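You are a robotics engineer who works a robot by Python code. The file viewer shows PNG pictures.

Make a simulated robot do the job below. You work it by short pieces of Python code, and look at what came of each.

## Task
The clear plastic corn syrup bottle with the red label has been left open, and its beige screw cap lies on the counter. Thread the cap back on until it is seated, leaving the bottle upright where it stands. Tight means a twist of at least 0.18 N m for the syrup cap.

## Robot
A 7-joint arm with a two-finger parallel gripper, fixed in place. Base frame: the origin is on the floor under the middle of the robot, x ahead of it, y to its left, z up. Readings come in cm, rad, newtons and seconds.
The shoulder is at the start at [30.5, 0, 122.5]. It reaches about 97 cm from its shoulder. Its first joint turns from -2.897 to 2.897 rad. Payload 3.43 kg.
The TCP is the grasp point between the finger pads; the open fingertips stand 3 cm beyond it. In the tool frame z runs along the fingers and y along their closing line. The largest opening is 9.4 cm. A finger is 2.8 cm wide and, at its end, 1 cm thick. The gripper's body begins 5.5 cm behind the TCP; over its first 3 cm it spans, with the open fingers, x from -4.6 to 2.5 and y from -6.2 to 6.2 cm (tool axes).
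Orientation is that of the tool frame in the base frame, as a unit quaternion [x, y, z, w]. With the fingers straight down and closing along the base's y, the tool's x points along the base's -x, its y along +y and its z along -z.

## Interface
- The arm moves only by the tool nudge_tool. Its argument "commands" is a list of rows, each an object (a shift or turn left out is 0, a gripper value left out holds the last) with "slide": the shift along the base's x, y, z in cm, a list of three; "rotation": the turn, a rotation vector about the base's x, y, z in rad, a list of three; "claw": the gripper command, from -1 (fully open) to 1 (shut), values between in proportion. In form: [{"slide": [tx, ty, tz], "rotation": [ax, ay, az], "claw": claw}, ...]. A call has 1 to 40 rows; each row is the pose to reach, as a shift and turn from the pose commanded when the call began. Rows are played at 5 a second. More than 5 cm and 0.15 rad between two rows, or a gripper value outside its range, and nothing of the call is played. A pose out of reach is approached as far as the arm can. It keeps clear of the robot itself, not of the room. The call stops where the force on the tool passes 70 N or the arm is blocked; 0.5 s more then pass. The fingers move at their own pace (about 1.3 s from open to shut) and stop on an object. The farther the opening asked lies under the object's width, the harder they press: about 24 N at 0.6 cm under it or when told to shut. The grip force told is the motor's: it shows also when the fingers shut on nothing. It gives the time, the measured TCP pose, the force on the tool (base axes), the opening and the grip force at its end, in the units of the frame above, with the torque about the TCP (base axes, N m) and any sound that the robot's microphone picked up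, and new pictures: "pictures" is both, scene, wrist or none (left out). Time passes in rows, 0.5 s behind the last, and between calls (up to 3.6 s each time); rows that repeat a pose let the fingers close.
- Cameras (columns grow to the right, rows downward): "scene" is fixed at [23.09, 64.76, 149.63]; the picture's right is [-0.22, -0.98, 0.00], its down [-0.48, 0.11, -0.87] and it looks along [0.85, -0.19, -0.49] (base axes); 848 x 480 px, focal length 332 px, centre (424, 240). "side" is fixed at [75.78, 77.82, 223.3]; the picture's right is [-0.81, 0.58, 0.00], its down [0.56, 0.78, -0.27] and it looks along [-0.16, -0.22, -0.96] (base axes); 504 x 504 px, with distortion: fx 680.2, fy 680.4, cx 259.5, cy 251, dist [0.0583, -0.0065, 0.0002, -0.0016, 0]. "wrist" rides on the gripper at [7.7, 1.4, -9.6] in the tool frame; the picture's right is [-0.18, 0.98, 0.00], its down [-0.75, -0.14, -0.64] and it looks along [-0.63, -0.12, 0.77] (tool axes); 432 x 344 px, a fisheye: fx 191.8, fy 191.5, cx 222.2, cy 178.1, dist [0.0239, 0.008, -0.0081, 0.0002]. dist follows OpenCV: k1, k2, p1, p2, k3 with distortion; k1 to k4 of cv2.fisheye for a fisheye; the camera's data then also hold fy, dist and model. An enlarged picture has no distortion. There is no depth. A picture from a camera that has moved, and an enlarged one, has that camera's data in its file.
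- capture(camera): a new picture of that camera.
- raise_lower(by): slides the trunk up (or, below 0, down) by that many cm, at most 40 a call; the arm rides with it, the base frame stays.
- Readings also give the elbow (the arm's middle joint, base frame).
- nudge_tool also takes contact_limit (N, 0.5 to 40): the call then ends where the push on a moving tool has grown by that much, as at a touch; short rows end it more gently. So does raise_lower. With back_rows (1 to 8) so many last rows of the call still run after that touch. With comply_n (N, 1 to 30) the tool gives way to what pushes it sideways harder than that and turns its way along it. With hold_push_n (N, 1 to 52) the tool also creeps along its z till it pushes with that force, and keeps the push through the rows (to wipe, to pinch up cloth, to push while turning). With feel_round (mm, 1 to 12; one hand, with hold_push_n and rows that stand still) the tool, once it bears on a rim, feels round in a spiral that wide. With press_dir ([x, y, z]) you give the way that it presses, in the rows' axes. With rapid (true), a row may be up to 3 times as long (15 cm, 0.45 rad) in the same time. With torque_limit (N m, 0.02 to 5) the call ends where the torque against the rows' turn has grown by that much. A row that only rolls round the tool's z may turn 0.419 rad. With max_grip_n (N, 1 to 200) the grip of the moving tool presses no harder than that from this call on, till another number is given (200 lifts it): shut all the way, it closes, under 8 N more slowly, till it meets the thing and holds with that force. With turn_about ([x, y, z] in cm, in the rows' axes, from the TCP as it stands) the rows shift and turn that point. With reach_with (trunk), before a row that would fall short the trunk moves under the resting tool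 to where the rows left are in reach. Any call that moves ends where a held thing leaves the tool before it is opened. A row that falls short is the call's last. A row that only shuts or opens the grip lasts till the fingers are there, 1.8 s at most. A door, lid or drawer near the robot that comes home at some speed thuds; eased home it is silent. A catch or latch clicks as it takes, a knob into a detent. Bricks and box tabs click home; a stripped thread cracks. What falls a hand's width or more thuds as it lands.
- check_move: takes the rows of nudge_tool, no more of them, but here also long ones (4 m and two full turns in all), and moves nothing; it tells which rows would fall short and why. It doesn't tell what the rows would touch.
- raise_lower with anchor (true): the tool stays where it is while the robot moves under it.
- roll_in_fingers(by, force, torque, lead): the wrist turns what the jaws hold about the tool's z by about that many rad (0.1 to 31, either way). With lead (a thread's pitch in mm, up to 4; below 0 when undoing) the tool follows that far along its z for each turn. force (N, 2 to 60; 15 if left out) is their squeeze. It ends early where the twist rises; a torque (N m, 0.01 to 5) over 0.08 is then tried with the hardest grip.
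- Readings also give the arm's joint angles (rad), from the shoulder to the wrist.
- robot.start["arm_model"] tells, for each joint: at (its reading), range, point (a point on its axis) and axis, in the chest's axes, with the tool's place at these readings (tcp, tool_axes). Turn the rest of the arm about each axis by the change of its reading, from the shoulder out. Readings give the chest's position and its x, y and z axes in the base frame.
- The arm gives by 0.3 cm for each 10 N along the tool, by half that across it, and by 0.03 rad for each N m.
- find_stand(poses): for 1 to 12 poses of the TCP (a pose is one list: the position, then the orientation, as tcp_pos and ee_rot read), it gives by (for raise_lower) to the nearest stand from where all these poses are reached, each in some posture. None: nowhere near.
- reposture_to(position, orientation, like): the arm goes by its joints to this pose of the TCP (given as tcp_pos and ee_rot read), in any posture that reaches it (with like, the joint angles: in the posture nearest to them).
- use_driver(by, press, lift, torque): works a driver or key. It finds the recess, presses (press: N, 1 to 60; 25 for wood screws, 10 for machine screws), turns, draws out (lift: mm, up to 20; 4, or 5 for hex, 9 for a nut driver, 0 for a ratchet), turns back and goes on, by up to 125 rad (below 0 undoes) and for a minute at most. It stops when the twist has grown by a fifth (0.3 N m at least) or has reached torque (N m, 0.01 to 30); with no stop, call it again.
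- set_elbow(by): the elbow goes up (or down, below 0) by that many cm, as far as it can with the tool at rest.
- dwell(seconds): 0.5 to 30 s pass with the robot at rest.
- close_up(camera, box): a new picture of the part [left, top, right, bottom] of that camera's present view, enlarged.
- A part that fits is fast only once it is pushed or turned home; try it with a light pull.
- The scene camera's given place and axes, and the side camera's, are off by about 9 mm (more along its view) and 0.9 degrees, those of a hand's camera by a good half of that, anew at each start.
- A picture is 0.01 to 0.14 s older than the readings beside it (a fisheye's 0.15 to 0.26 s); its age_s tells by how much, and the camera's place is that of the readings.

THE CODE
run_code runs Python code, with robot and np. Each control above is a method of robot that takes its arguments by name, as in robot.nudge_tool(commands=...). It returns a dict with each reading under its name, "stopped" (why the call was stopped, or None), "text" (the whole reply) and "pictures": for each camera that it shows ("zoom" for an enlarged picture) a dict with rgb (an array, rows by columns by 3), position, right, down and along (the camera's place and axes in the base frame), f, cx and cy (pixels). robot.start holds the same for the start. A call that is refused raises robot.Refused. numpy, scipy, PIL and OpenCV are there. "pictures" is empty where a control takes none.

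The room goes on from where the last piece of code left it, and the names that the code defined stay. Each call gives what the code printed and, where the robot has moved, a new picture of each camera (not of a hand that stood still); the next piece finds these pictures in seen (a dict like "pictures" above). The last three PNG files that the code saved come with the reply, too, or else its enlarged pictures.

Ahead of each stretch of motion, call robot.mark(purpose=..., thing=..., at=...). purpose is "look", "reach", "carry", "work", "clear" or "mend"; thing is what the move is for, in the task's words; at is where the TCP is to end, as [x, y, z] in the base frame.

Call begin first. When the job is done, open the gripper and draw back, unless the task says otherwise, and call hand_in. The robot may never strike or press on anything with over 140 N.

Request:
begin()

```text
The code runs in /workdir/runs/start0.
clock: 0.0
tcp_pos: [40.09, 33.05, 127.97]
ee_rot: [-0.001, 1.0, 0.0, -0.002]
force: [0.3, -0.3, 0.6]
torque: [-0.02, -0.02, -0.02]
width: 9.38
gripper_force: 0.0
joint angles: [-0.272, 1.822, -0.949, 2.154, -0.99, 1.911, -0.531]
elbow: [66.79, 13.44, 134.75]
trunk travel left (down, up): [-34.0, 15.0]
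chest position: [30.7, 0.12, 122.34]
chest axes: [[1.0, -0.0002, -0.0014], [0.0002, 1.0, -0.0008], [0.0014, 0.0008, 1.0]]
at 0 s; pictures: scene, wrist, side
```

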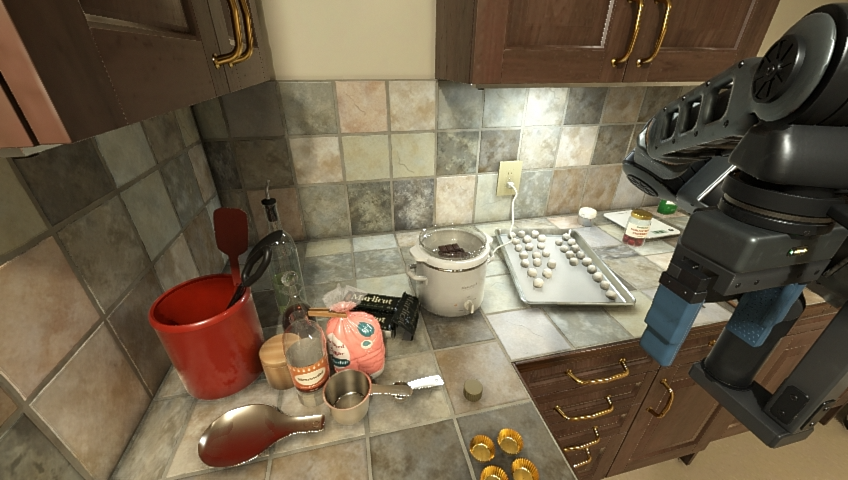

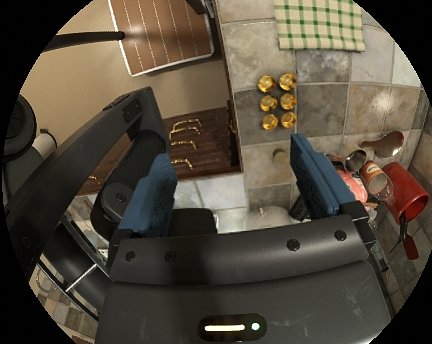

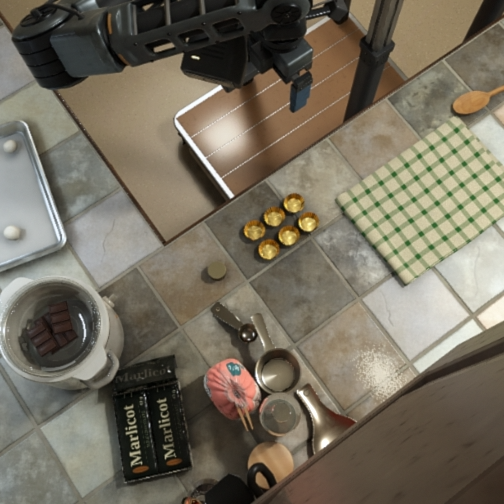

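```python
import json
from PIL import Image
for k,v in robot.start.items():
    if k!='pictures': print(k, v)
for c,p in robot.start['pictures'].items():
    print(c,{k:v for k,v in p.items() if k!='rgb'})
z1=robot.close_up(camera='scene',box=[240,280,400,440])
z2=robot.close_up(camera='side',box=[220,350,340,470])
z3=robot.close_up(camera='scene',box=[432,350,512,430])
for z in (z1,z2,z3):
    print(z['text']); p=z['pictures']['zoom']; print({k:v for k,v in p.items() if k!='rgb'}, p['rgb'].shape)
```

```text
stopped None
text clock: 0.0
tcp_pos: [40.09, 33.05, 127.97]
ee_rot: [-0.001, 1.0, 0.0, -0.002]
force: [0.3, -0.3, 0.6]
torque: [-0.02, -0.02, -0.02]
width: 9.38
gripper_force: 0.0
joint angles: [-0.272, 1.822, -0.949, 2.154, -0.99, 1.911, -0.531]
elbow: [66.79, 13.44, 134.75]
trunk travel left (down, up): [-34.0, 15.0]
chest position: [30.7, 0.12, 122.34]
chest axes: [[1.0, -0.0002, -0.0014], [0.0002, 1.0, -0.0008], [0.0014, 0.0008, 1.0]]
clock 0.0
tcp_pos [40.09, 33.05, 127.97]
ee_rot [-0.001, 1.0, 0.0, -0.002]
force [0.3, -0.3, 0.6]
torque [-0.02, -0.02, -0.02]
width 9.38
gripper_force 0.0
joint angles [-0.272, 1.822, -0.949, 2.154, -0.99, 1.911, -0.531]
elbow [66.79, 13.44, 134.75]
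trunk travel left (down, up) [-34.0, 15.0]
chest position [30.7, 0.12, 122.34]
chest axes [[1.0, -0.0002, -0.0014], [0.0002, 1.0, -0.0008], [0.0014, 0.0008, 1.0]]
arm_model {'at': [-0.27314, 1.8223, -0.94963, 2.15321, -0.9896, 1.91148, -0.53128], 'range': [[-2.86234, 2.86234], [-1.46608, 2.16421], [-2.56563, 2.56563], [0.03491, 2.56563], [-2.86234, 2.86234], [-2.00713, 2.00713], [-3.00197, 3.00197]], 'point': [[-0.19, -0.1, 10.13], [-0.17, -0.09, 0.13], [11.09, 3.06, 3.16], [35.97, 13.32, 12.42], [28.95, 21.23, 18.25], [9.2, 32.82, 26.34], [9.21, 32.83, 19.34]], 'axis': [[0.0014, 0.0008, -1.0], [0.2697, -0.9629, -0.0003], [0.9323, 0.261, 0.2505], [-0.0391, -0.6156, 0.7871], [-0.8131, 0.4774, 0.333], [-0.5068, -0.862, -0.0018], [0.0019, 0.0009, -1.0]], 'slides': [False, False, False, False, False, False, False], 'tcp': [9.23, 32.84, 5.84], 'tool_axes': [[-1.0, 0.0002, -0.0019], [0.0002, 1.0, 0.0009], [0.0019, 0.0009, -1.0]]}
scene {'position': array([ 23.09,  64.76, 149.63]), 'right': array([-0.2202, -0.9754,  0.    ]), 'down': array([-0.4751,  0.1073, -0.8734]), 'along': array([ 0.8519, -0.1923, -0.4871]), 'f': 332.2, 'cx': 424.0, 'cy': 240.0, 'age_s': 0.111}
wrist {'position': array([ 32.4 ,  34.56, 137.73]), 'right': array([ 1.840e-01,  9.829e-01, -1.000e-04]), 'down': array([ 0.7538, -0.141 ,  0.6418]), 'along': array([ 0.6308, -0.1182, -0.7669]), 'f': 191.8, 'cx': 222.2, 'cy': 178.1, 'fy': 191.5, 'dist': array([ 0.0239,  0.008 , -0.0081,  0.0002]), 'model': 'fisheye', 'age_s': 0.184}
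side {'position': array([ 75.78,  77.82, 223.3 ]), 'right': array([-0.8133,  0.5818,  0.    ]), 'down': array([ 0.5597,  0.7824, -0.2732]), 'along': array([-0.1589, -0.2222, -0.962 ]), 'f': 680.2, 'cx': 259.5, 'cy': 251.0, 'fy': 680.4, 'dist': array([ 0.0583, -0.0065,  0.0002, -0.0016,  0.    ]), 'model': 'radial', 'age_s': 0.064}
3.00 times; it has an f, cx and cy of its own
{'position': array([ 23.09,  64.76, 149.63]), 'right': array([-0.2202, -0.9754,  0.    ]), 'down': array([-0.4751,  0.1073, -0.8734]), 'along': array([ 0.8519, -0.1923, -0.4871]), 'f': 996.6, 'cx': 736.0, 'cy': -120.0, 'age_s': 0.111} (480, 848, 3)
4.21 times; it has an f, cx and cy of its own
{'position': array([ 75.78,  77.82, 223.3 ]), 'right': array([-0.8133,  0.5818,  0.    ]), 'down': array([ 0.5597,  0.7824, -0.2732]), 'along': array([-0.1589, -0.2222, -0.962 ]), 'f': 2860.3, 'cx': 165.7, 'cy': -413.5, 'age_s': 0.064} (504, 504, 3)
6.00 times; it has an f, cx and cy of its own
{'position': array([ 23.09,  64.76, 149.63]), 'right': array([-0.2202, -0.9754,  0.    ]), 'down': array([-0.4751,  0.1073, -0.8734]), 'along': array([ 0.8519, -0.1923, -0.4871]), 'f': 1993.1, 'cx': 136.0, 'cy': -660.0, 'age_s': 0.111} (480, 848, 3)
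at 0 s; pictures: 002_zoom.png, 003_zoom.png, 004_zoom.png
```

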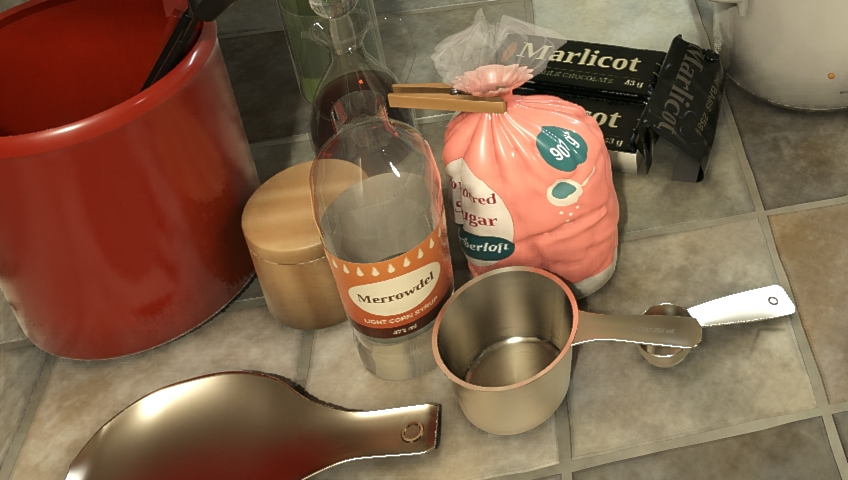

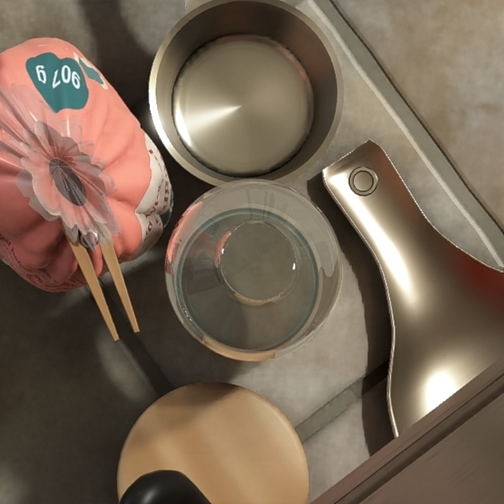

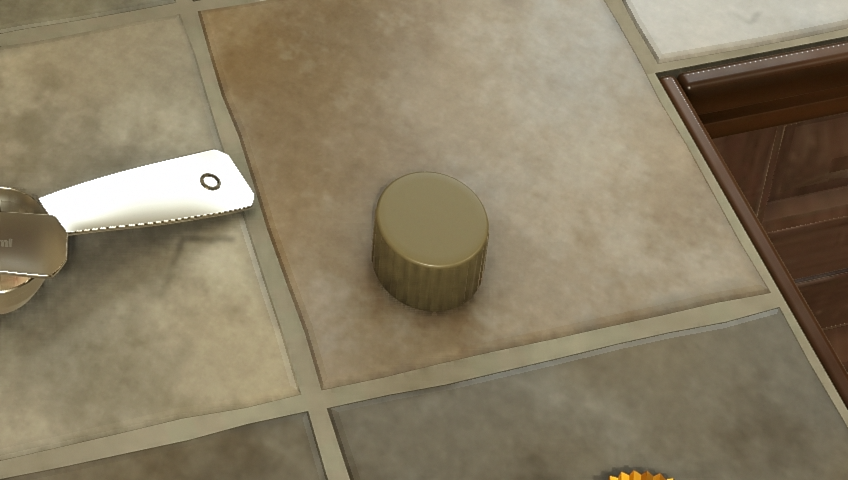

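```python
z4=robot.close_up(camera='scene',box=[262,290,342,370])
z5=robot.close_up(camera='side',box=[238,372,322,456])
z6=robot.close_up(camera='side',box=[175,229,259,313])
for z in (z4,z5,z6):
    print(z['text']); p=z['pictures']['zoom']; print({k:v for k,v in p.items() if k!='rgb'}, p['rgb'].shape)
```

```text
6.00 times; it has an f, cx and cy of its own
{'position': array([ 23.09,  64.76, 149.63]), 'right': array([-0.2202, -0.9754,  0.    ]), 'down': array([-0.4751,  0.1073, -0.8734]), 'along': array([ 0.8519, -0.1923, -0.4871]), 'f': 1993.1, 'cx': 1156.0, 'cy': -300.0, 'age_s': 0.111} (480, 848, 3)
6.01 times; it has an f, cx and cy of its own
{'position': array([ 75.78,  77.82, 223.3 ]), 'right': array([-0.8133,  0.5818,  0.    ]), 'down': array([ 0.5597,  0.7824, -0.2732]), 'along': array([-0.1589, -0.2222, -0.962 ]), 'f': 4088.9, 'cx': 128.7, 'cy': -723.6, 'age_s': 0.064} (504, 504, 3)
6.01 times; it has an f, cx and cy of its own
{'position': array([ 75.78,  77.82, 223.3 ]), 'right': array([-0.8133,  0.5818,  0.    ]), 'down': array([ 0.5597,  0.7824, -0.2732]), 'along': array([-0.1589, -0.2222, -0.962 ]), 'f': 4084.9, 'cx': 506.6, 'cy': 132.0, 'age_s': 0.064} (504, 504, 3)
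at 0 s; pictures: 005_zoom.png, 006_zoom.png, 007_zoom.png
```

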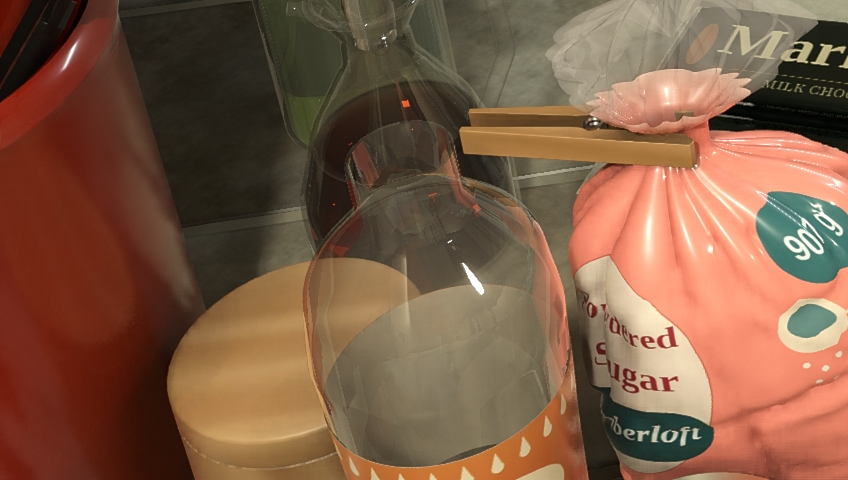

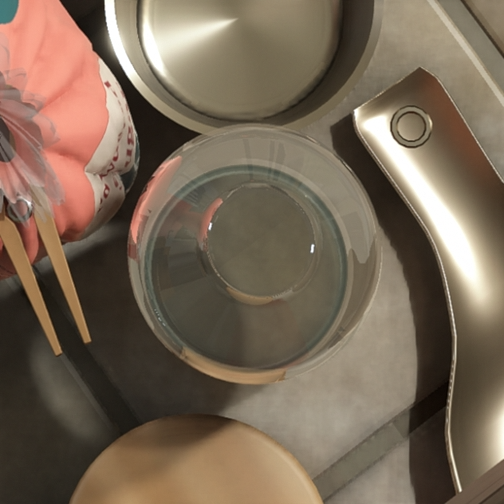

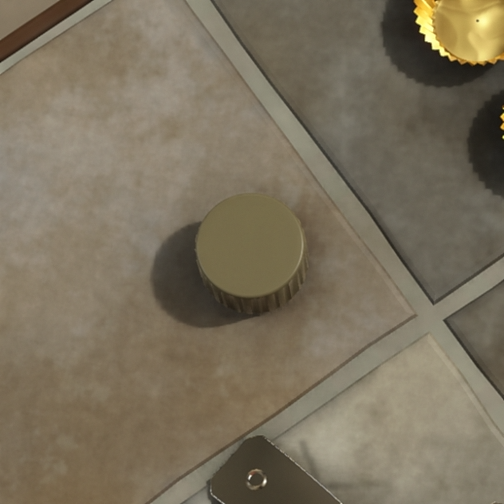

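```python
import cv2
from scipy.spatial.transform import Rotation as Rot
from scipy.optimize import least_squares
def ray(p,u,v):
    if 'dist' in p and p.get('model')=='fisheye':
        K=np.array([[p['f'],0,p['cx']],[0,p['fy'],p['cy']],[0,0,1]])
        x,y=cv2.fisheye.undistortPoints(np.array([[[u,v]]],float),K,np.array(p['dist']))[0,0]
    elif 'dist' in p:
        K=np.array([[p['f'],0,p['cx']],[0,p['fy'],p['cy']],[0,0,1]])
        x,y=cv2.undistortPoints(np.array([[[u,v]]],float),K,np.array(p['dist']))[0,0]
    else:
        x=(u-p['cx'])/p['f']; y=(v-p['cy'])/p['f']
    d=x*np.array(p['right'])+y*np.array(p['down'])+np.array(p['along'])
    return np.array(p['position'],float), d/np.linalg.norm(d)
def tri(rs):
    A=np.zeros((3,3));b=np.zeros(3)
    for o,d in rs:
        M=np.eye(3)-np.outer(d,d);A+=M;b+=M@o
    X=np.linalg.solve(A,b)
    return X,[float(np.linalg.norm(np.cross(X-o,d))) for o,d in rs]
def onz(r,z):
    o,d=r; return o+d*(z-o[2])/d[2]
def proj(p,X):
    X=np.atleast_2d(X)-np.array(p['position'])
    c=np.stack([X@p['right'],X@p['down'],X@p['along']],1)
    if 'dist' in p:
        K=np.array([[p['f'],0,p['cx']],[0,p['fy'],p['cy']],[0,0,1]])
        if p['model']=='fisheye':
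            return cv2.fisheye.projectPoints(c[None],np.zeros(3),np.zeros(3),K,np.array(p['dist']))[0][0]
        return cv2.projectPoints(c,np.zeros(3),np.zeros(3),K,np.array(p['dist']))[0][:,0]
    return np.stack([p['f']*c[:,0]/c[:,2]+p['cx'],p['f']*c[:,1]/c[:,2]+p['cy']],1)
Z=lambda z:z['pictures']['zoom']
np.set_printoptions(precision=3,suppress=True)
print('cap top',tri([ray(Z(z3),432,219),ray(Z(z6),250,245)]))
print('tile cross',tri([ray(Z(z3),317,402),ray(Z(z6),429,319)]))
print('neck top',tri([ray(Z(z4),400,155),ray(Z(z5),260,240)]))
print('spoon hole',tri([ray(Z(z3),210,181),ray(Z(z6),256,479)]))
print('rest hole',tri([ray(Z(z1),412,432),ray(Z(z5),411,126)]))
print('pin end',tri([ray(Z(z4),461,130),ray(Z(z5),88,342)]))
S=robot.start['pictures']
print('counter corner',tri([ray(S['scene'],512,362),ray(S['side'],165,245)]))
print('wrist cap', onz(ray(S['wrist'],279,155),93))
w1=robot.close_up(camera='wrist',box=[220,100,330,190])
w2=robot.close_up(camera='wrist',box=[330,130,420,220])
print({k:v for k,v in Z(w1).items() if k!='rgb'})
print({k:v for k,v in Z(w2).items() if k!='rgb'})
```

```text
cap top (array([63.283, 45.696, 92.12 ]), [0.043103065998848444, 0.04310306599885838])
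tile cross (array([59.604, 50.682, 89.533]), [0.03595522210748853, 0.035955222107497305])
neck top (array([ 69.901,  75.956, 110.821]), [0.24060824966277033, 0.2406082496627613])
spoon hole (array([67.501, 52.069, 90.563]), [0.04008862261309645, 0.04008862261311172])
rest hole (array([62.901, 75.572, 91.205]), [0.2851035640220112, 0.28510356402198167])
pin end (array([ 75.177,  75.32 , 107.084]), [0.21483186741778026, 0.21483186741780386])
counter corner (array([68.66 , 34.666, 90.159]), [0.16849752719749908, 0.16849752719749797])
wrist cap [63.729 45.122 93.   ]
{'position': array([ 32.4 ,  34.56, 137.73]), 'right': array([ 0.184,  0.983, -0.   ]), 'down': array([ 0.754, -0.141,  0.642]), 'along': array([ 0.631, -0.118, -0.767]), 'f': 640.5, 'cx': 7.4, 'cy': 347.9, 'age_s': 0.184}
{'position': array([ 32.4 ,  34.56, 137.73]), 'right': array([ 0.184,  0.983, -0.   ]), 'down': array([ 0.754, -0.141,  0.642]), 'along': array([ 0.631, -0.118, -0.767]), 'f': 425.7, 'cx': -265.6, 'cy': 227.4, 'age_s': 0.184}
at 0 s; pictures: 008_zoom.png, 009_zoom.png
```

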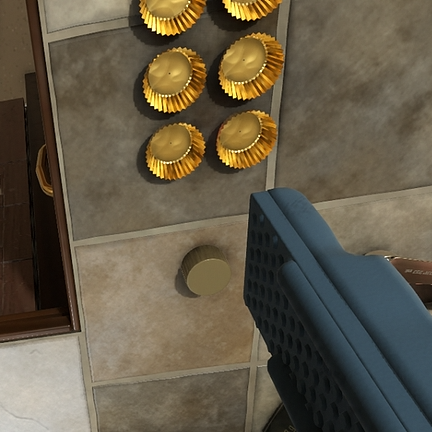

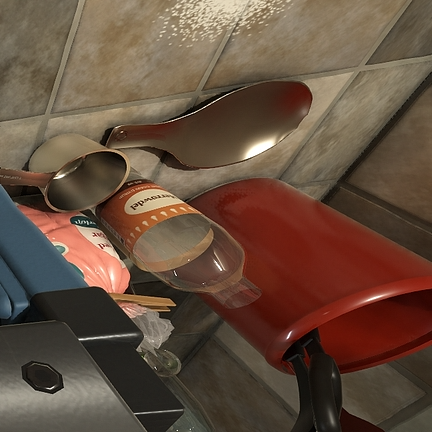

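```python
z7=robot.close_up(camera='scene',box=[170,170,370,340])
z8=robot.close_up(camera='side',box=[170,364,310,504])
z9=robot.close_up(camera='side',box=[160,0,360,200])
for z in (z7,z8,z9):
    print(z['text']); p=z['pictures']['zoom']; print({k:v for k,v in p.items() if k!='rgb'}, p['rgb'].shape)
```

```text
2.82 times; it has an f, cx and cy of its own
{'position': array([ 23.09,  64.76, 149.63]), 'right': array([-0.22 , -0.975,  0.   ]), 'down': array([-0.475,  0.107, -0.873]), 'along': array([ 0.852, -0.192, -0.487]), 'f': 937.9, 'cx': 858.8, 'cy': 197.6, 'age_s': 0.111} (480, 848, 3)
3.61 times; it has an f, cx and cy of its own
{'position': array([ 75.78,  77.82, 223.3 ]), 'right': array([-0.813,  0.582,  0.   ]), 'down': array([ 0.56 ,  0.782, -0.273]), 'along': array([-0.159, -0.222, -0.962]), 'f': 2456.2, 'cx': 321.8, 'cy': -404.3, 'age_s': 0.064} (504, 504, 3)
2.52 times; it has an f, cx and cy of its own
{'position': array([ 75.78,  77.82, 223.3 ]), 'right': array([-0.813,  0.582,  0.   ]), 'down': array([ 0.56 ,  0.782, -0.273]), 'along': array([-0.159, -0.222, -0.962]), 'f': 1717.3, 'cx': 250.5, 'cy': 630.6, 'age_s': 0.064} (504, 504, 3)
at 0 s; pictures: 010_zoom.png, 011_zoom.png, 012_zoom.png
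```

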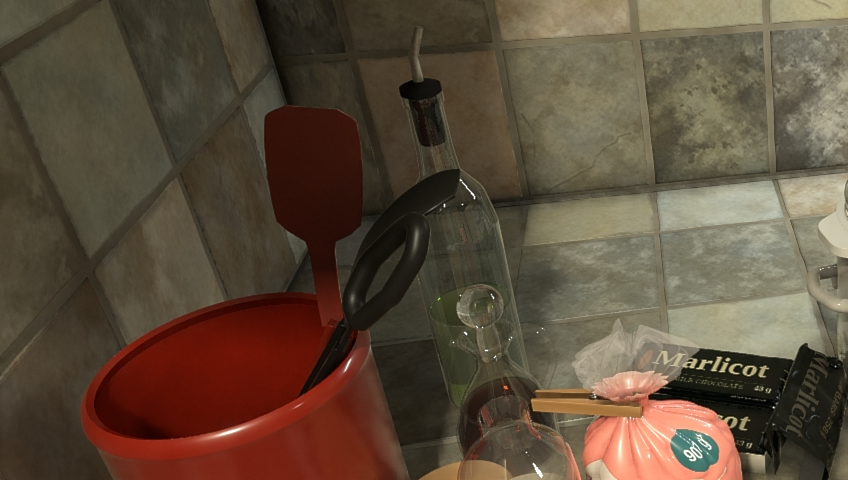

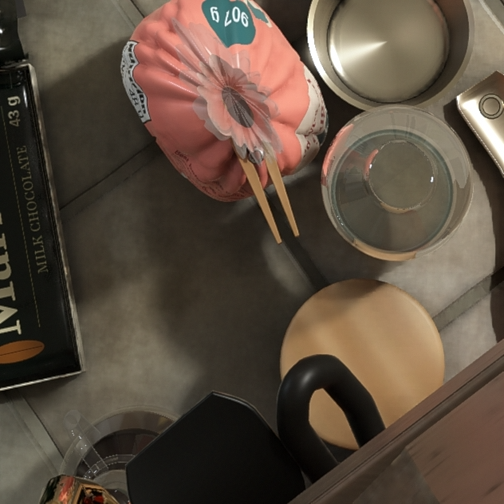

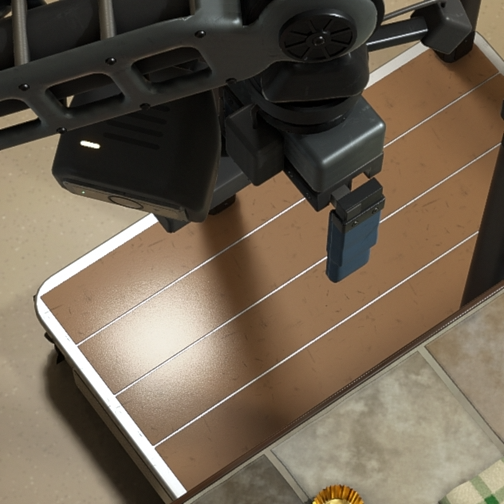

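```python
print('scissor top',tri([ray(Z(z7),418,224),ray(Z(z8),315,370)]))
print('black spatula corner',tri([ray(Z(z7),459,171),ray(Z(z8),214,392)]))
print('black spatula corner2',tri([ray(Z(z7),459,171),ray(Z(z8),127,464)]),tri([ray(Z(z7),455,195),ray(Z(z8),127,464)]),tri([ray(Z(z7),455,195),ray(Z(z8),214,392)]))
print('bag top',tri([ray(Z(z7),630,345),ray(Z(z8),236,103)]))
for z in (135,138,140,142,145):
    print(z,'side edge',onz(ray(S['side'],255,503),z),onz(ray(S['side'],503,320),z),'scene',onz(ray(S['scene'],75,141),z),onz(ray(S['scene'],266,82),z))
for z in (106,108,110): print('crock rim',onz(ray(Z(z7),368,345),z),onz(ray(Z(z7),300,420),z),onz(ray(Z(z7),200,450),z))
z10=robot.close_up(camera='scene',box=[600,120,848,460])
z11=robot.close_up(camera='scene',box=[0,0,300,170])
print(robot.find_stand(poses=[[63.3,45.7,93.5,0,1,0,0],[69.9,76,112,0,1,0,0],[69.9,76,117,0,1,0,0]])['text'])
```

```text
scissor top (array([ 77.692,  80.21 , 119.99 ]), [0.1445689426972798, 0.1445689426972662])
black spatula corner (array([ 81.45 ,  78.286, 121.489]), [0.11097999985011706, 0.1109799998501147])
black spatula corner2 (array([ 85.869,  78.901, 119.407]), [0.2791516456493156, 0.2791516456493488]) (array([ 85.969,  79.224, 117.566]), [0.5982234590609794, 0.5982234590609787]) (array([ 81.476,  78.577, 119.803]), [0.17928642478162457, 0.17928642478161227])
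bag top (array([ 74.162,  68.759, 111.228]), [0.1567236312875178, 0.1567236312875157])
135 side edge [ 80.095  82.939 135.   ] [ 40.808  83.495 135.   ] scene [102.093 116.391 135.   ] [264.406 109.771 135.   ]
138 side edge [ 79.948  82.765 138.   ] [ 41.996  83.302 138.   ] scene [ 85.893 105.803 138.   ] [214.922 100.541 138.   ]
140 side edge [ 79.851  82.649 140.   ] [ 42.788  83.174 140.   ] scene [ 75.093  98.745 140.   ] [181.933  94.388 140.   ]
142 side edge [ 79.753  82.533 142.   ] [ 43.58   83.045 142.   ] scene [ 64.293  91.687 142.   ] [148.944  88.235 142.   ]
145 side edge [ 79.606  82.359 145.   ] [ 44.768  82.852 145.   ] scene [ 48.092  81.1   145.   ] [ 99.46   79.005 145.   ]
crock rim [ 85.455  88.169 106.   ] [ 77.796  90.797 106.   ] [ 76.18   96.281 106.   ]
crock rim [ 82.596  87.096 108.   ] [ 75.288  89.604 108.   ] [ 73.746  94.836 108.   ]
crock rim [ 79.737  86.023 110.   ] [ 72.78  88.41 110.  ] [ 71.313  93.391 110.   ]
by: None
at 0 s; pictures: scene, wrist, side, 013_zoom.png, 014_zoom.png
```

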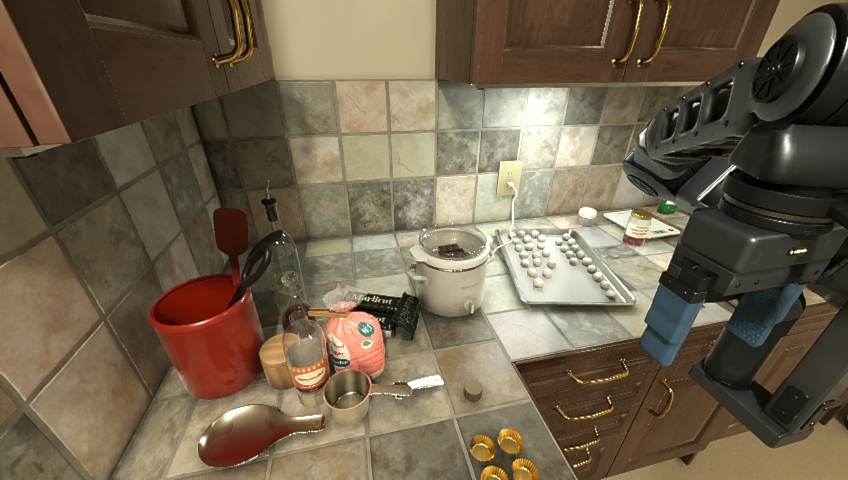

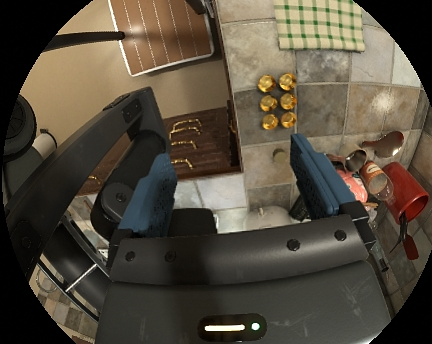

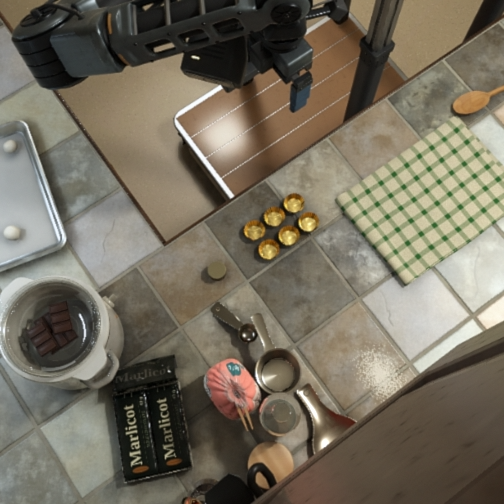

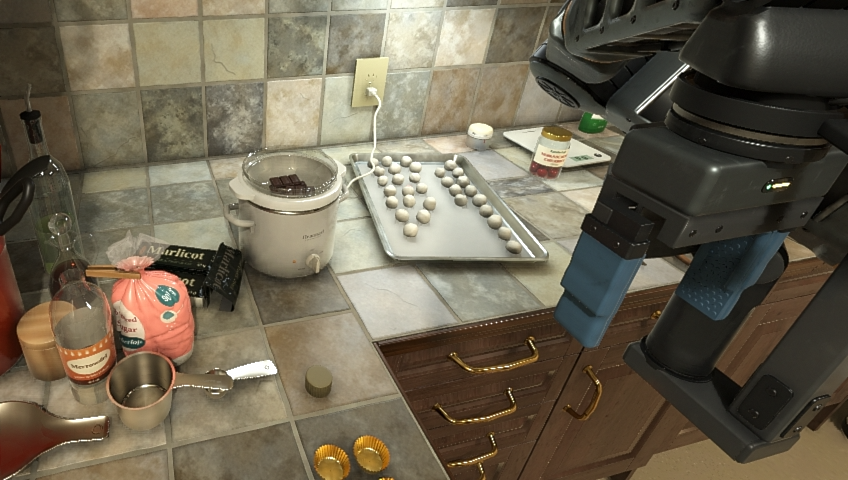

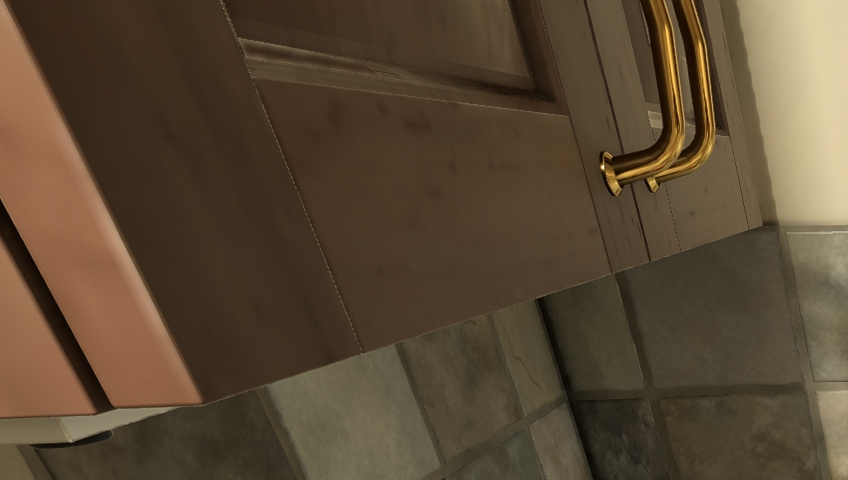

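```python
def Rtool(psi,th):
    psi=np.radians(psi);th=np.radians(th)
    u=np.array([np.cos(psi),np.sin(psi),0]);k=np.array([0,0,1.])
    z=np.sin(th)*u-np.cos(th)*k;x=np.cos(th)*u+np.sin(th)*k
    return Rot.from_matrix(np.stack([x,np.cross(z,x),z],1))
def U(psi): return np.array([np.cos(np.radians(psi)),np.sin(np.radians(psi)),0])
N=np.array([69.9,76.0,110.8])
for th in (35,40,45,50,55):
    out=[]
    for psi in (10,20,25,30,40,62,85,95,100,105,115):
        p=N-0.9*U(psi)+[0,0,1.4]
        R=Rtool(psi,th)
        w=p-20.5*R.as_matrix()[:,2]
        r=robot.find_stand(poses=[list(p)+list(R.as_quat())])
        out.append((psi,round(float(np.linalg.norm(w-[30.5,0,122.5])),1),r['by']))
    print(th,out)
z12=robot.close_up(camera='scene',box=[630,230,848,380])
z13=robot.close_up(camera='side',box=[240,25,330,115])
print({k:v for k,v in Z(z12).items() if k!='rgb'})
print({k:v for k,v in Z(z13).items() if k!='rgb'})
```

```text
35 [(10, 78.8, None), (20, 77.0, None), (25, 76.2, None), (30, 75.5, None), (40, 74.4, None), (62, 73.2, None), (85, 74.3, None), (95, 75.5, None), (100, 76.2, None), (105, 77.0, None), (115, 78.8, None)]
40 [(10, 78.0, None), (20, 76.0, None), (25, 75.1, None), (30, 74.3, None), (40, 73.0, None), (62, 71.7, None), (85, 73.0, None), (95, 74.3, None), (100, 75.1, None), (105, 76.0, None), (115, 78.0, None)]
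45 [(10, 77.3, None), (20, 75.1, None), (25, 74.1, None), (30, 73.2, None), (40, 71.8, None), (62, 70.3, 0.0), (85, 71.7, 0.0), (95, 73.2, None), (100, 74.1, None), (105, 75.1, None), (115, 77.3, None)]
50 [(10, 76.7, None), (20, 74.3, None), (25, 73.2, None), (30, 72.2, None), (40, 70.6, None), (62, 69.1, 0.0), (85, 70.6, 0.0), (95, 72.2, 0.0), (100, 73.2, None), (105, 74.3, None), (115, 76.7, None)]
55 [(10, 76.2, None), (20, 73.6, None), (25, 72.4, None), (30, 71.4, None), (40, 69.6, None), (62, 67.9, 0.0), (85, 69.6, 0.0), (95, 71.3, 0.0), (100, 72.4, 0.0), (105, 73.5, None), (115, 76.1, None)]
{'position': array([ 23.09,  64.76, 149.63]), 'right': array([-0.22 , -0.975,  0.   ]), 'down': array([-0.475,  0.107, -0.873]), 'along': array([ 0.852, -0.192, -0.487]), 'f': 1063.0, 'cx': -508.8, 'cy': 32.0, 'age_s': 0.111}
{'position': array([ 75.78,  77.82, 223.3 ]), 'right': array([-0.813,  0.582,  0.   ]), 'down': array([ 0.56 ,  0.782, -0.273]), 'along': array([-0.159, -0.222, -0.962]), 'f': 3818.0, 'cx': 108.8, 'cy': 1262.8, 'age_s': 0.064}
at 0 s; pictures: scene, wrist, side, 072_zoom.png, 073_zoom.png
```

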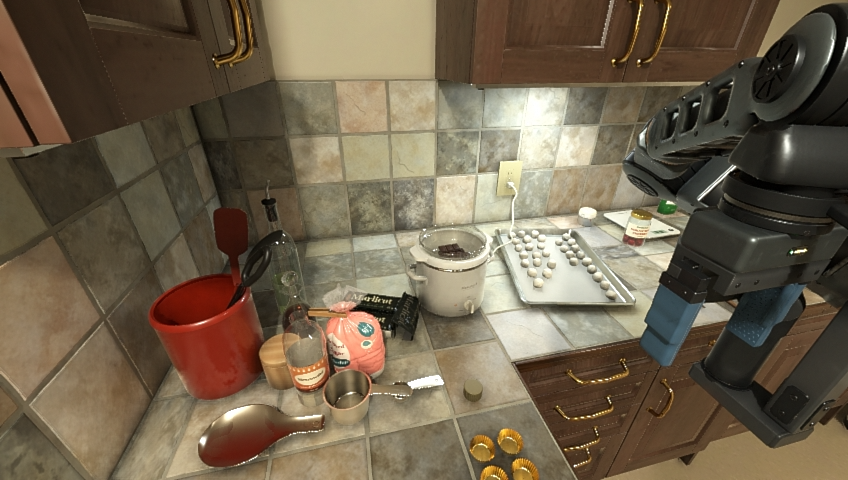

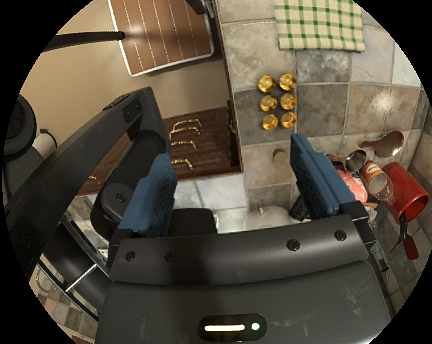

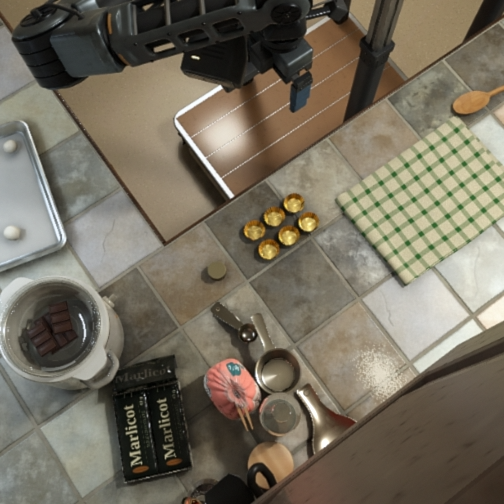

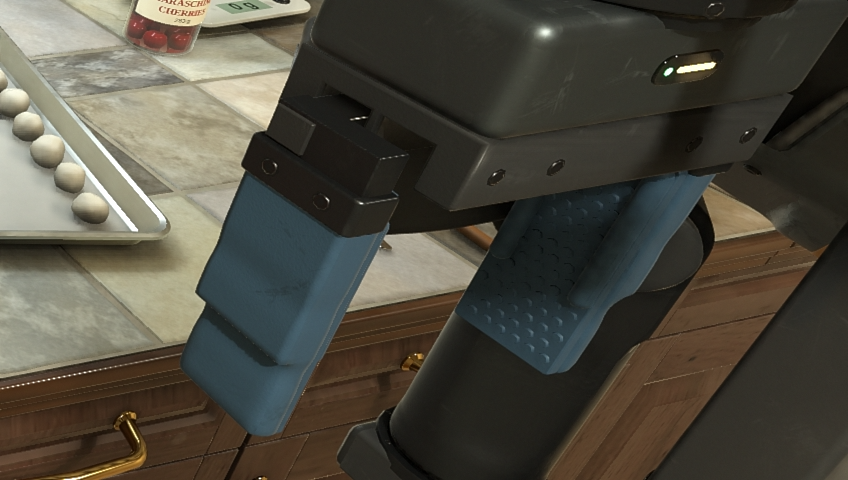

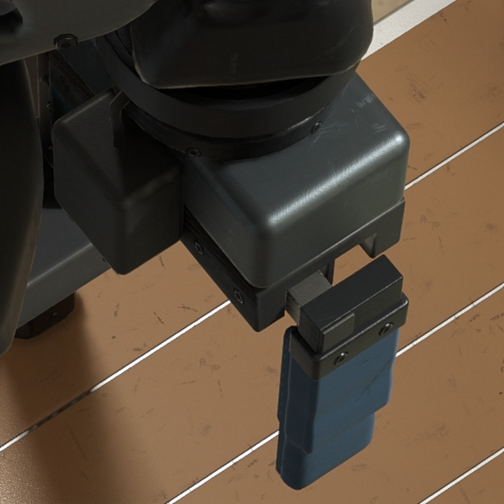

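```python
P0=np.array(robot.start['tcp_pos']);R0=Rot.from_quat(robot.start['ee_rot'])
def row(p,R,Pc,Rc,claw=None):
    d={'slide':[float(v) for v in (np.array(p)-Pc)],'rotation':[float(v) for v in (R*Rc.inv()).as_rotvec()]}
    if claw is not None: d['claw']=float(claw)
    return d
C=np.array([63.3,45.7,92.2])
for th in (50,):
  for sweep in ((70,80,90,95,100,105,110,115),(50,40,30,25,20,15,10)):
    path=[(C-0.9*U(62)+[0,0,10],Rtool(62,th)),(C-0.9*U(62)+[0,0,1.3],Rtool(62,th)),(C-0.9*U(62)+[0,0,25],Rtool(62,th)),(N-0.9*U(62)+[0,0,5],Rtool(62,th)),(N-0.9*U(62)+[0,0,1.4],Rtool(62,th))]
    path+=[(N-0.9*U(s)+[0,0,1.4],Rtool(s,th)) for s in sweep]
    r=robot.check_move(commands=[row(p,R,P0,R0) for p,R in path])
    print(th,sweep,r['text'])
print(r.keys())
```

```text
50 (70, 80, 90, 95, 100, 105, 110, 115) would fall short: row 1, 2, 3, 4, 13 (row 1: the arm would meet the robot's body; short by 34.8 cm and 2.077 rad; no clear posture reaches the last pose from here; it does with the tool turned by [0.436, -0.07, -0.279] rad about the base axes; with reach_with the robot looks for a place from which the rows are in reach)
50 (50, 40, 30, 25, 20, 15, 10) would fall short: row 1, 2, 3, 4, 6, 7, 8, 9, 10, 11, 12 (row 1: the arm would meet the robot's body; short by 34.8 cm and 2.077 rad; no clear posture reaches the last pose from here; it does with the tool turned by [0.332, 0.052, 0.401] rad about the base axes; with reach_with the robot looks for a place from which the rows are in reach)
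dict_keys(['stopped', 'text', 'would fall short', 'pictures'])
at 0 s; pictures: scene, wrist, side
```

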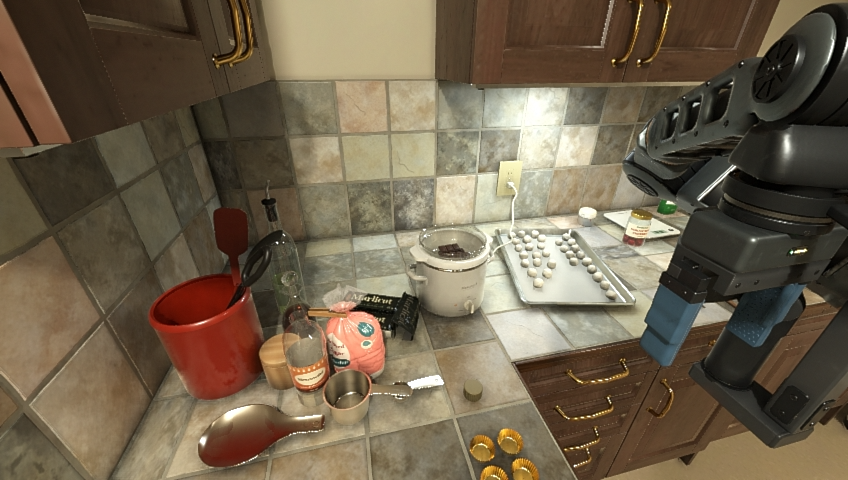

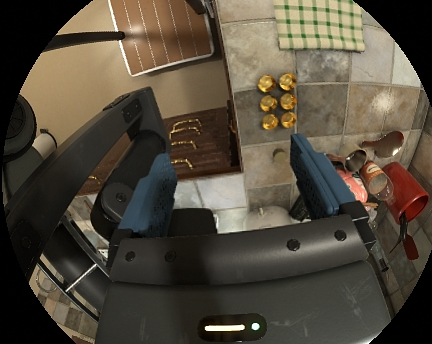

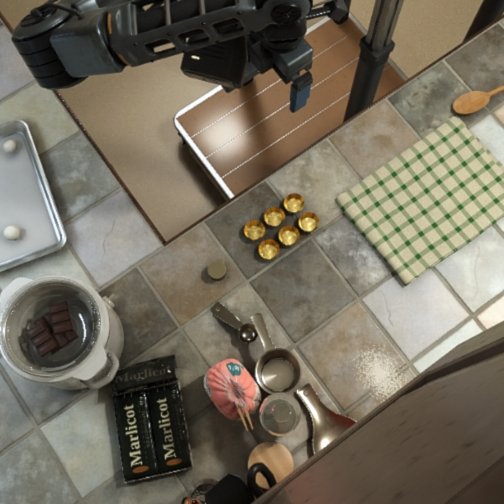

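```python
AM=robot.start['arm_model']
def fk(q,chest=np.array(robot.start['chest position']),cax=np.array(robot.start['chest axes'])):
    Rm=np.eye(3);t=np.zeros(3);pts=[]
    for i in range(7):
        a=np.array(AM['axis'][i]);p=np.array(AM['point'][i])
        pts.append(Rm@p+t)
        Ri=Rot.from_rotvec(a/np.linalg.norm(a)*(q[i]-AM['at'][i])).as_matrix()
        t=Rm@(p-Ri@p)+t;Rm=Rm@Ri
    tcp=Rm@np.array(AM['tcp'])+t; ax=Rm@np.array(AM['tool_axes']).T
    return chest+cax.T@tcp, Rot.from_matrix(cax.T@ax), np.array([chest+cax.T@p for p in pts])
print(fk(robot.start['joint angles']))
def chk(path,Pc=None,Rc=None):
    Pc=P0 if Pc is None else Pc; Rc=R0 if Rc is None else Rc
    return robot.check_move(commands=[row(p,R,Pc,Rc) for p,R in path])['text']
th=50
pre=C-0.9*U(62)+[0,0,10]
print('a',chk([(pre,R0)]))
print('b',chk([(P0+[15,8,-5],R0),(P0+[20,10,-10],Rtool(120,0)),(P0+[22,12,-15],Rtool(62,10)),(pre,Rtool(62,30)),(pre,Rtool(62,40)),(pre,Rtool(62,50))]))
n=20
for pw in (1,2):
    path=[(P0+(pre-P0)*s,Rtool(180-118*s,50*s**pw)) for s in np.linspace(0,1,n+1)[1:]]
    print(pw,chk(path))
```

```text
(array([ 39.966,  32.945, 128.14 ]), Rotation.from_matrix(array([[-1.   ,  0.001,  0.   ],
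                            [ 0.001,  1.   ,  0.001],
                            [-0.   ,  0.001, -1.   ]])), array([[ 30.524,   0.028, 132.47 ],
       [ 30.53 ,   0.03 , 122.47 ],
       [ 41.799,   3.168, 125.479],
       [ 66.709,  13.401, 134.689],
       [ 59.701,  21.317, 140.526],
       [ 39.969,  32.92 , 148.64 ],
       [ 39.968,  32.932, 141.64 ]]))
a would fall short: row 1 (row 1: the arm would meet the robot's body; short by 35.5 cm and 0.0 rad; another posture of the arm reaches the last pose; with reach_with the robot looks for a place from which the rows are in reach)
b would fall short: row 1, 2, 3, 4, 5, 6 (row 1: the arm would meet the robot's body; short by 17.2 cm and 0.0 rad; another posture of the arm reaches the last pose; with reach_with the robot looks for a place from which the rows are in reach)
1 would fall short: row 2, 3, 4, 5, 6, 7, 8, 9, 10, 11, 12, 13, 14, 15, 16, 17, 18, 19, 20 (row 2: the arm would meet the robot's body; short by 1.7 cm and 0.105 rad; another posture of the arm reaches the last pose; with reach_with the robot looks for a place from which the rows are in reach)
2 would fall short: row 2, 3, 4, 5, 6, 7, 8, 9, 10, 11, 12, 13, 14, 15, 16, 17, 18, 19, 20 (row 2: the arm would meet the robot's body; short by 0.3 cm and 0.017 rad; another posture of the arm reaches the last pose; with reach_with the robot looks for a place from which the rows are in reach)
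at 0 s; pictures: scene, wrist, side
```

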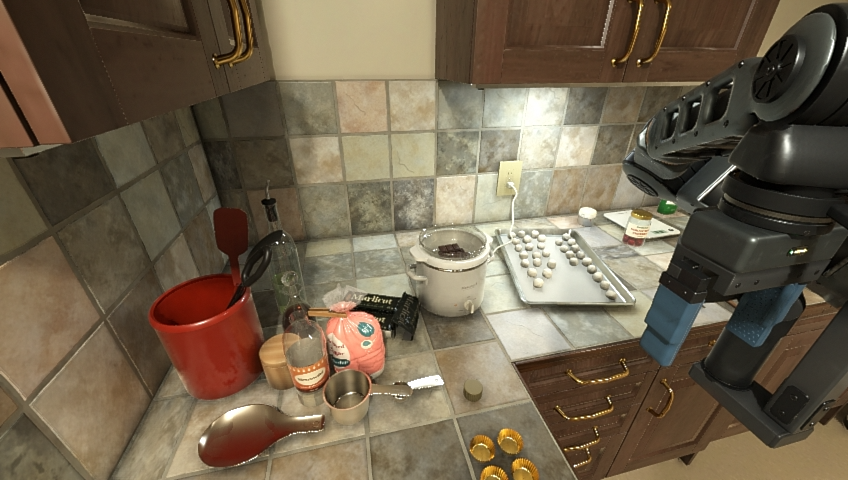

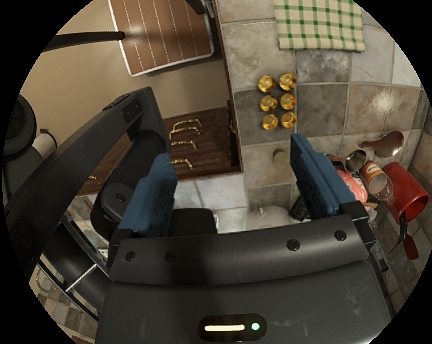

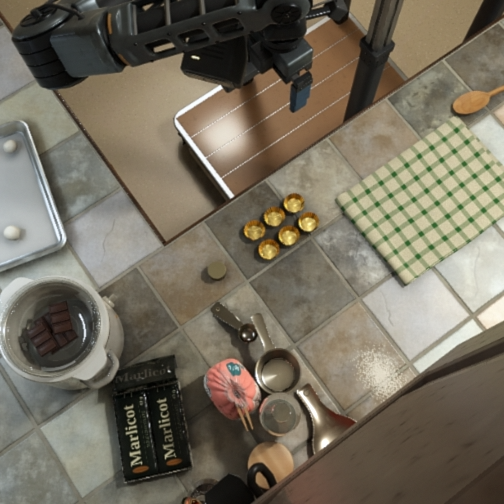

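```python
for d in ([5,0,0],[0,5,0],[0,0,-5],[0,0,-15],[0,10,-10],[5,5,-15],[10,10,-20],[5,10,-10],[10,10,0],[0,15,0]):
    print(d,chk([(P0+d,R0)])[:110])
z14=robot.close_up(camera='side',box=[0,0,420,130])
```

```text
[5, 0, 0] would fall short: row 1 (row 1: the arm would meet the robot's body; short by 4.7 cm and 0.0 rad; the last pos
[0, 5, 0] every row is in reach
[0, 0, -5] every row is in reach
[0, 0, -15] would fall short: row 1 (row 1: the arm would meet the robot's body; short by 2.4 cm and 0.0 rad; the last pos
[0, 10, -10] every row is in reach
[5, 5, -15] would fall short: row 1 (row 1: the arm would meet the robot's body; short by 13.7 cm and 0.0 rad; another pos
[10, 10, -20] would fall short: row 1 (row 1: the arm would meet the robot's body; short by 22.3 cm and 0.0 rad; another pos
[5, 10, -10] every row is in reach
[10, 10, 0] would fall short: row 1 (row 1: the arm would meet the robot's body; short by 13.1 cm and 0.0 rad; another pos
[0, 15, 0] every row is in reach
at 0 s; pictures: scene, wrist, side, 093_zoom.png
```

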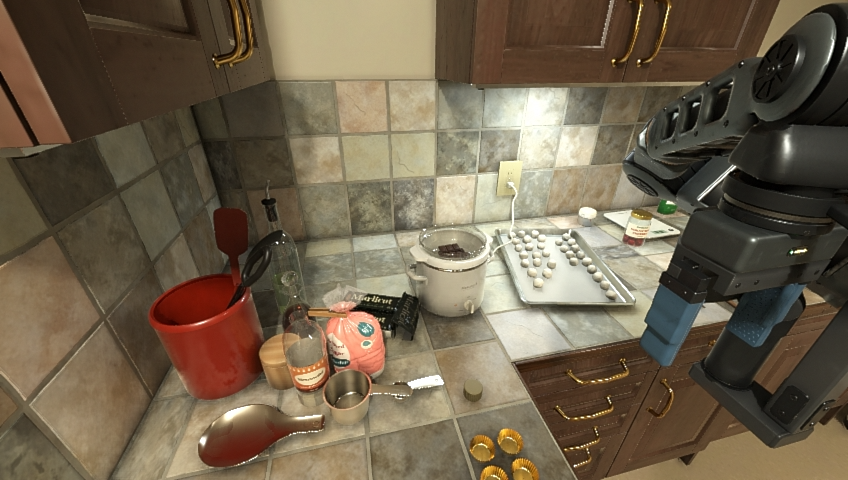

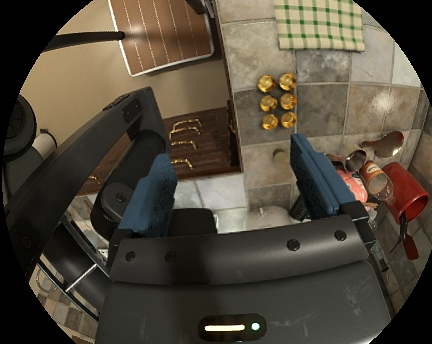

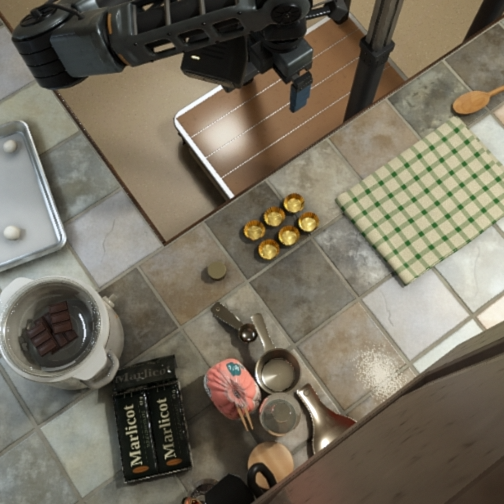

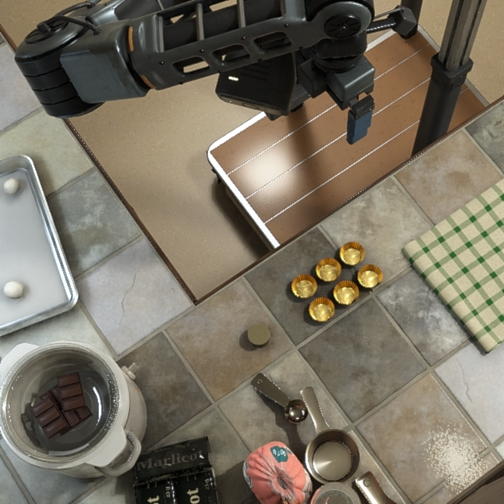

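```python
print(tri([ray(S['side'],183,72),ray(S['wrist'],214,211)]))
print(tri([ray(S['side'],240,88),ray(S['wrist'],214,211)]))
print(tri([ray(S['side'],240,88),ray(S['scene'],700,300)]))
print(tri([ray(S['wrist'],150,88),ray(S['scene'],770,447)]))
th=50
for psi in (-20,0,20,40,62,90,110,130,150,180):
    pre=C-0.9*U(psi)+[0,0,10]
    g=C-0.9*U(psi)+[0,0,1.3]
    path=[(P0+[5,12,-3],Rtool(180+(psi-180)*.2,5)),(P0+[15,16,-8],Rtool(180+(psi-180)*.6,15)),(pre+[0,0,10],Rtool(psi,35)),(pre,Rtool(psi,th)),(g,Rtool(psi,th))]
    print(psi,robot.find_stand(poses=[list(g)+list(Rtool(psi,th).as_quat())])['by'],chk(path)[:230])
```

```text
(array([ 51.465,  26.767, 123.35 ]), [3.7148538486137084, 3.714853848613707])
(array([ 46.397,  31.245, 125.484]), [0.13958131297595533, 0.13958131297594709])
(array([ 45.238,  29.956, 125.372]), [1.56204137908984, 1.5620413790898513])
(array([ 35.313,  24.019, 112.708]), [0.5471236479303319, 0.5471236479303373])
-20 0.0 would fall short: row 3, 4, 5 (row 3: joint 6, 7 at its end (1 is at the shoulder); short by 2.2 cm and 0.977 rad; another posture of the arm reaches the last pose; with reach_with the robot looks for a place from which the rows a
0 0.0 would fall short: row 3, 4, 5 (row 3: joint 6, 7 at its end (1 is at the shoulder); short by 2.8 cm and 1.257 rad; another posture of the arm reaches the last pose; with reach_with the robot looks for a place from which the rows a
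20 0.0 every row is in reach
40 0.0 every row is in reach
62 0.0 every row is in reach
90 0.0 every row is in reach
110 0.0 every row is in reach
130 0.0 every row is in reach
150 -10.0 every row is in reach
180 -10.0 every row is in reach
at 0 s; pictures: scene, wrist, side
```

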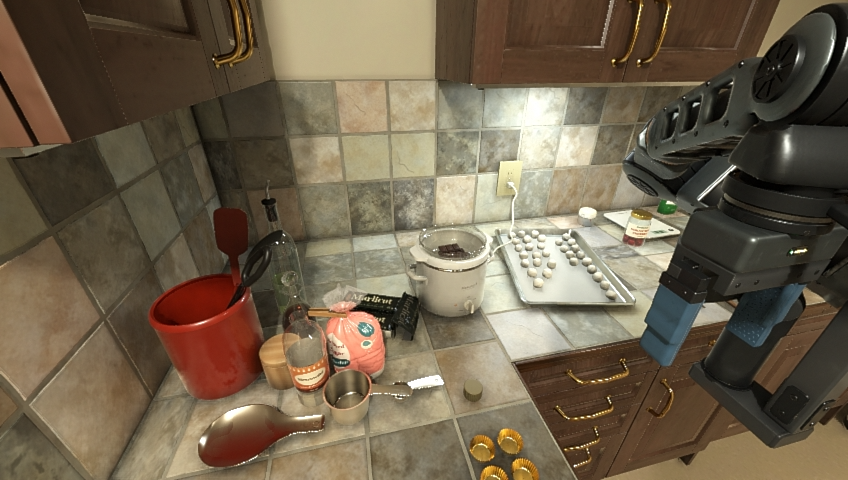

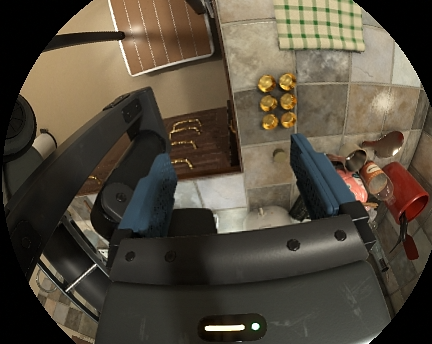

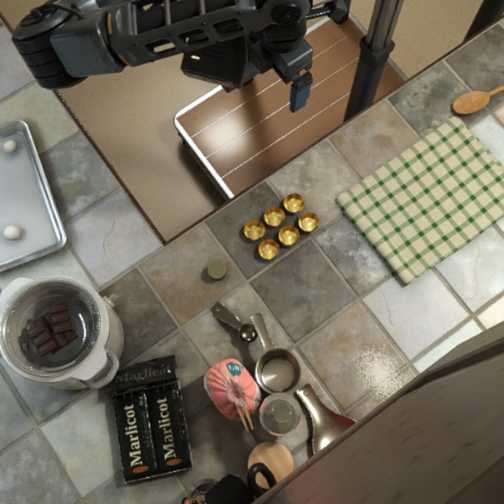

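```python
def full(psi,th,s0,sweep):
    pre=C-0.9*U(psi)+[0,0,10]
    g=C-0.9*U(psi)+[0,0,1.3]
    path=[(P0+[5,12,-3],Rtool(180+(psi-180)*.2,5)),(P0+[15,16,-8],Rtool(180+(psi-180)*.6,15)),(pre+[0,0,10],Rtool(psi,35)),(pre,Rtool(psi,th)),(g,Rtool(psi,th))]
    path+=[(g+[1,5,15],Rtool(psi,th)),(g+[3,15,24],Rtool(psi,th)),(N-0.9*U(s0)+[0,0,5],Rtool(s0,th)),(N-0.9*U(s0)+[0,0,1.4],Rtool(s0,th))]
    path+=[(N-0.9*U(s)+[0,0,1.4],Rtool(s,th)) for s in sweep]
    return chk(path)
for th in (45,50,60):
    print(th,full(90,th,100,(90,80,70,60,50,40,30,20)))
w3=robot.close_up(camera='wrist',box=[0,70,230,300])
```

```text
45 would fall short: row 8, 15, 16, 17 (row 8: the arm would meet the robot's body; short by 1.4 cm and 0.017 rad; no clear posture reaches the last pose from here; it does with the tool turned by [0.349, 0.122, 0.367] rad about the base axes; with reach_with the robot looks for a place from which the rows are in reach)
50 would fall short: row 15, 16, 17 (row 15: the arm would meet the robot's body; short by 0.1 cm and 0.122 rad; no clear posture reaches the last pose from here; it does with the tool turned by [0.314, 0.122, 0.401] rad about the base axes; with reach_with the robot looks for a place from which the rows are in reach)
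60 would fall short: row 16, 17 (row 16: the arm would meet the robot's body; short by 0.2 cm and 0.175 rad; no clear posture reaches the last pose from here; it does with the tool turned by [0.157, -0.14, 0.157] rad about the base axes; with reach_with the robot looks for a place from which the rows are in reach)
at 0 s; pictures: scene, wrist, side, 119_zoom.png
```

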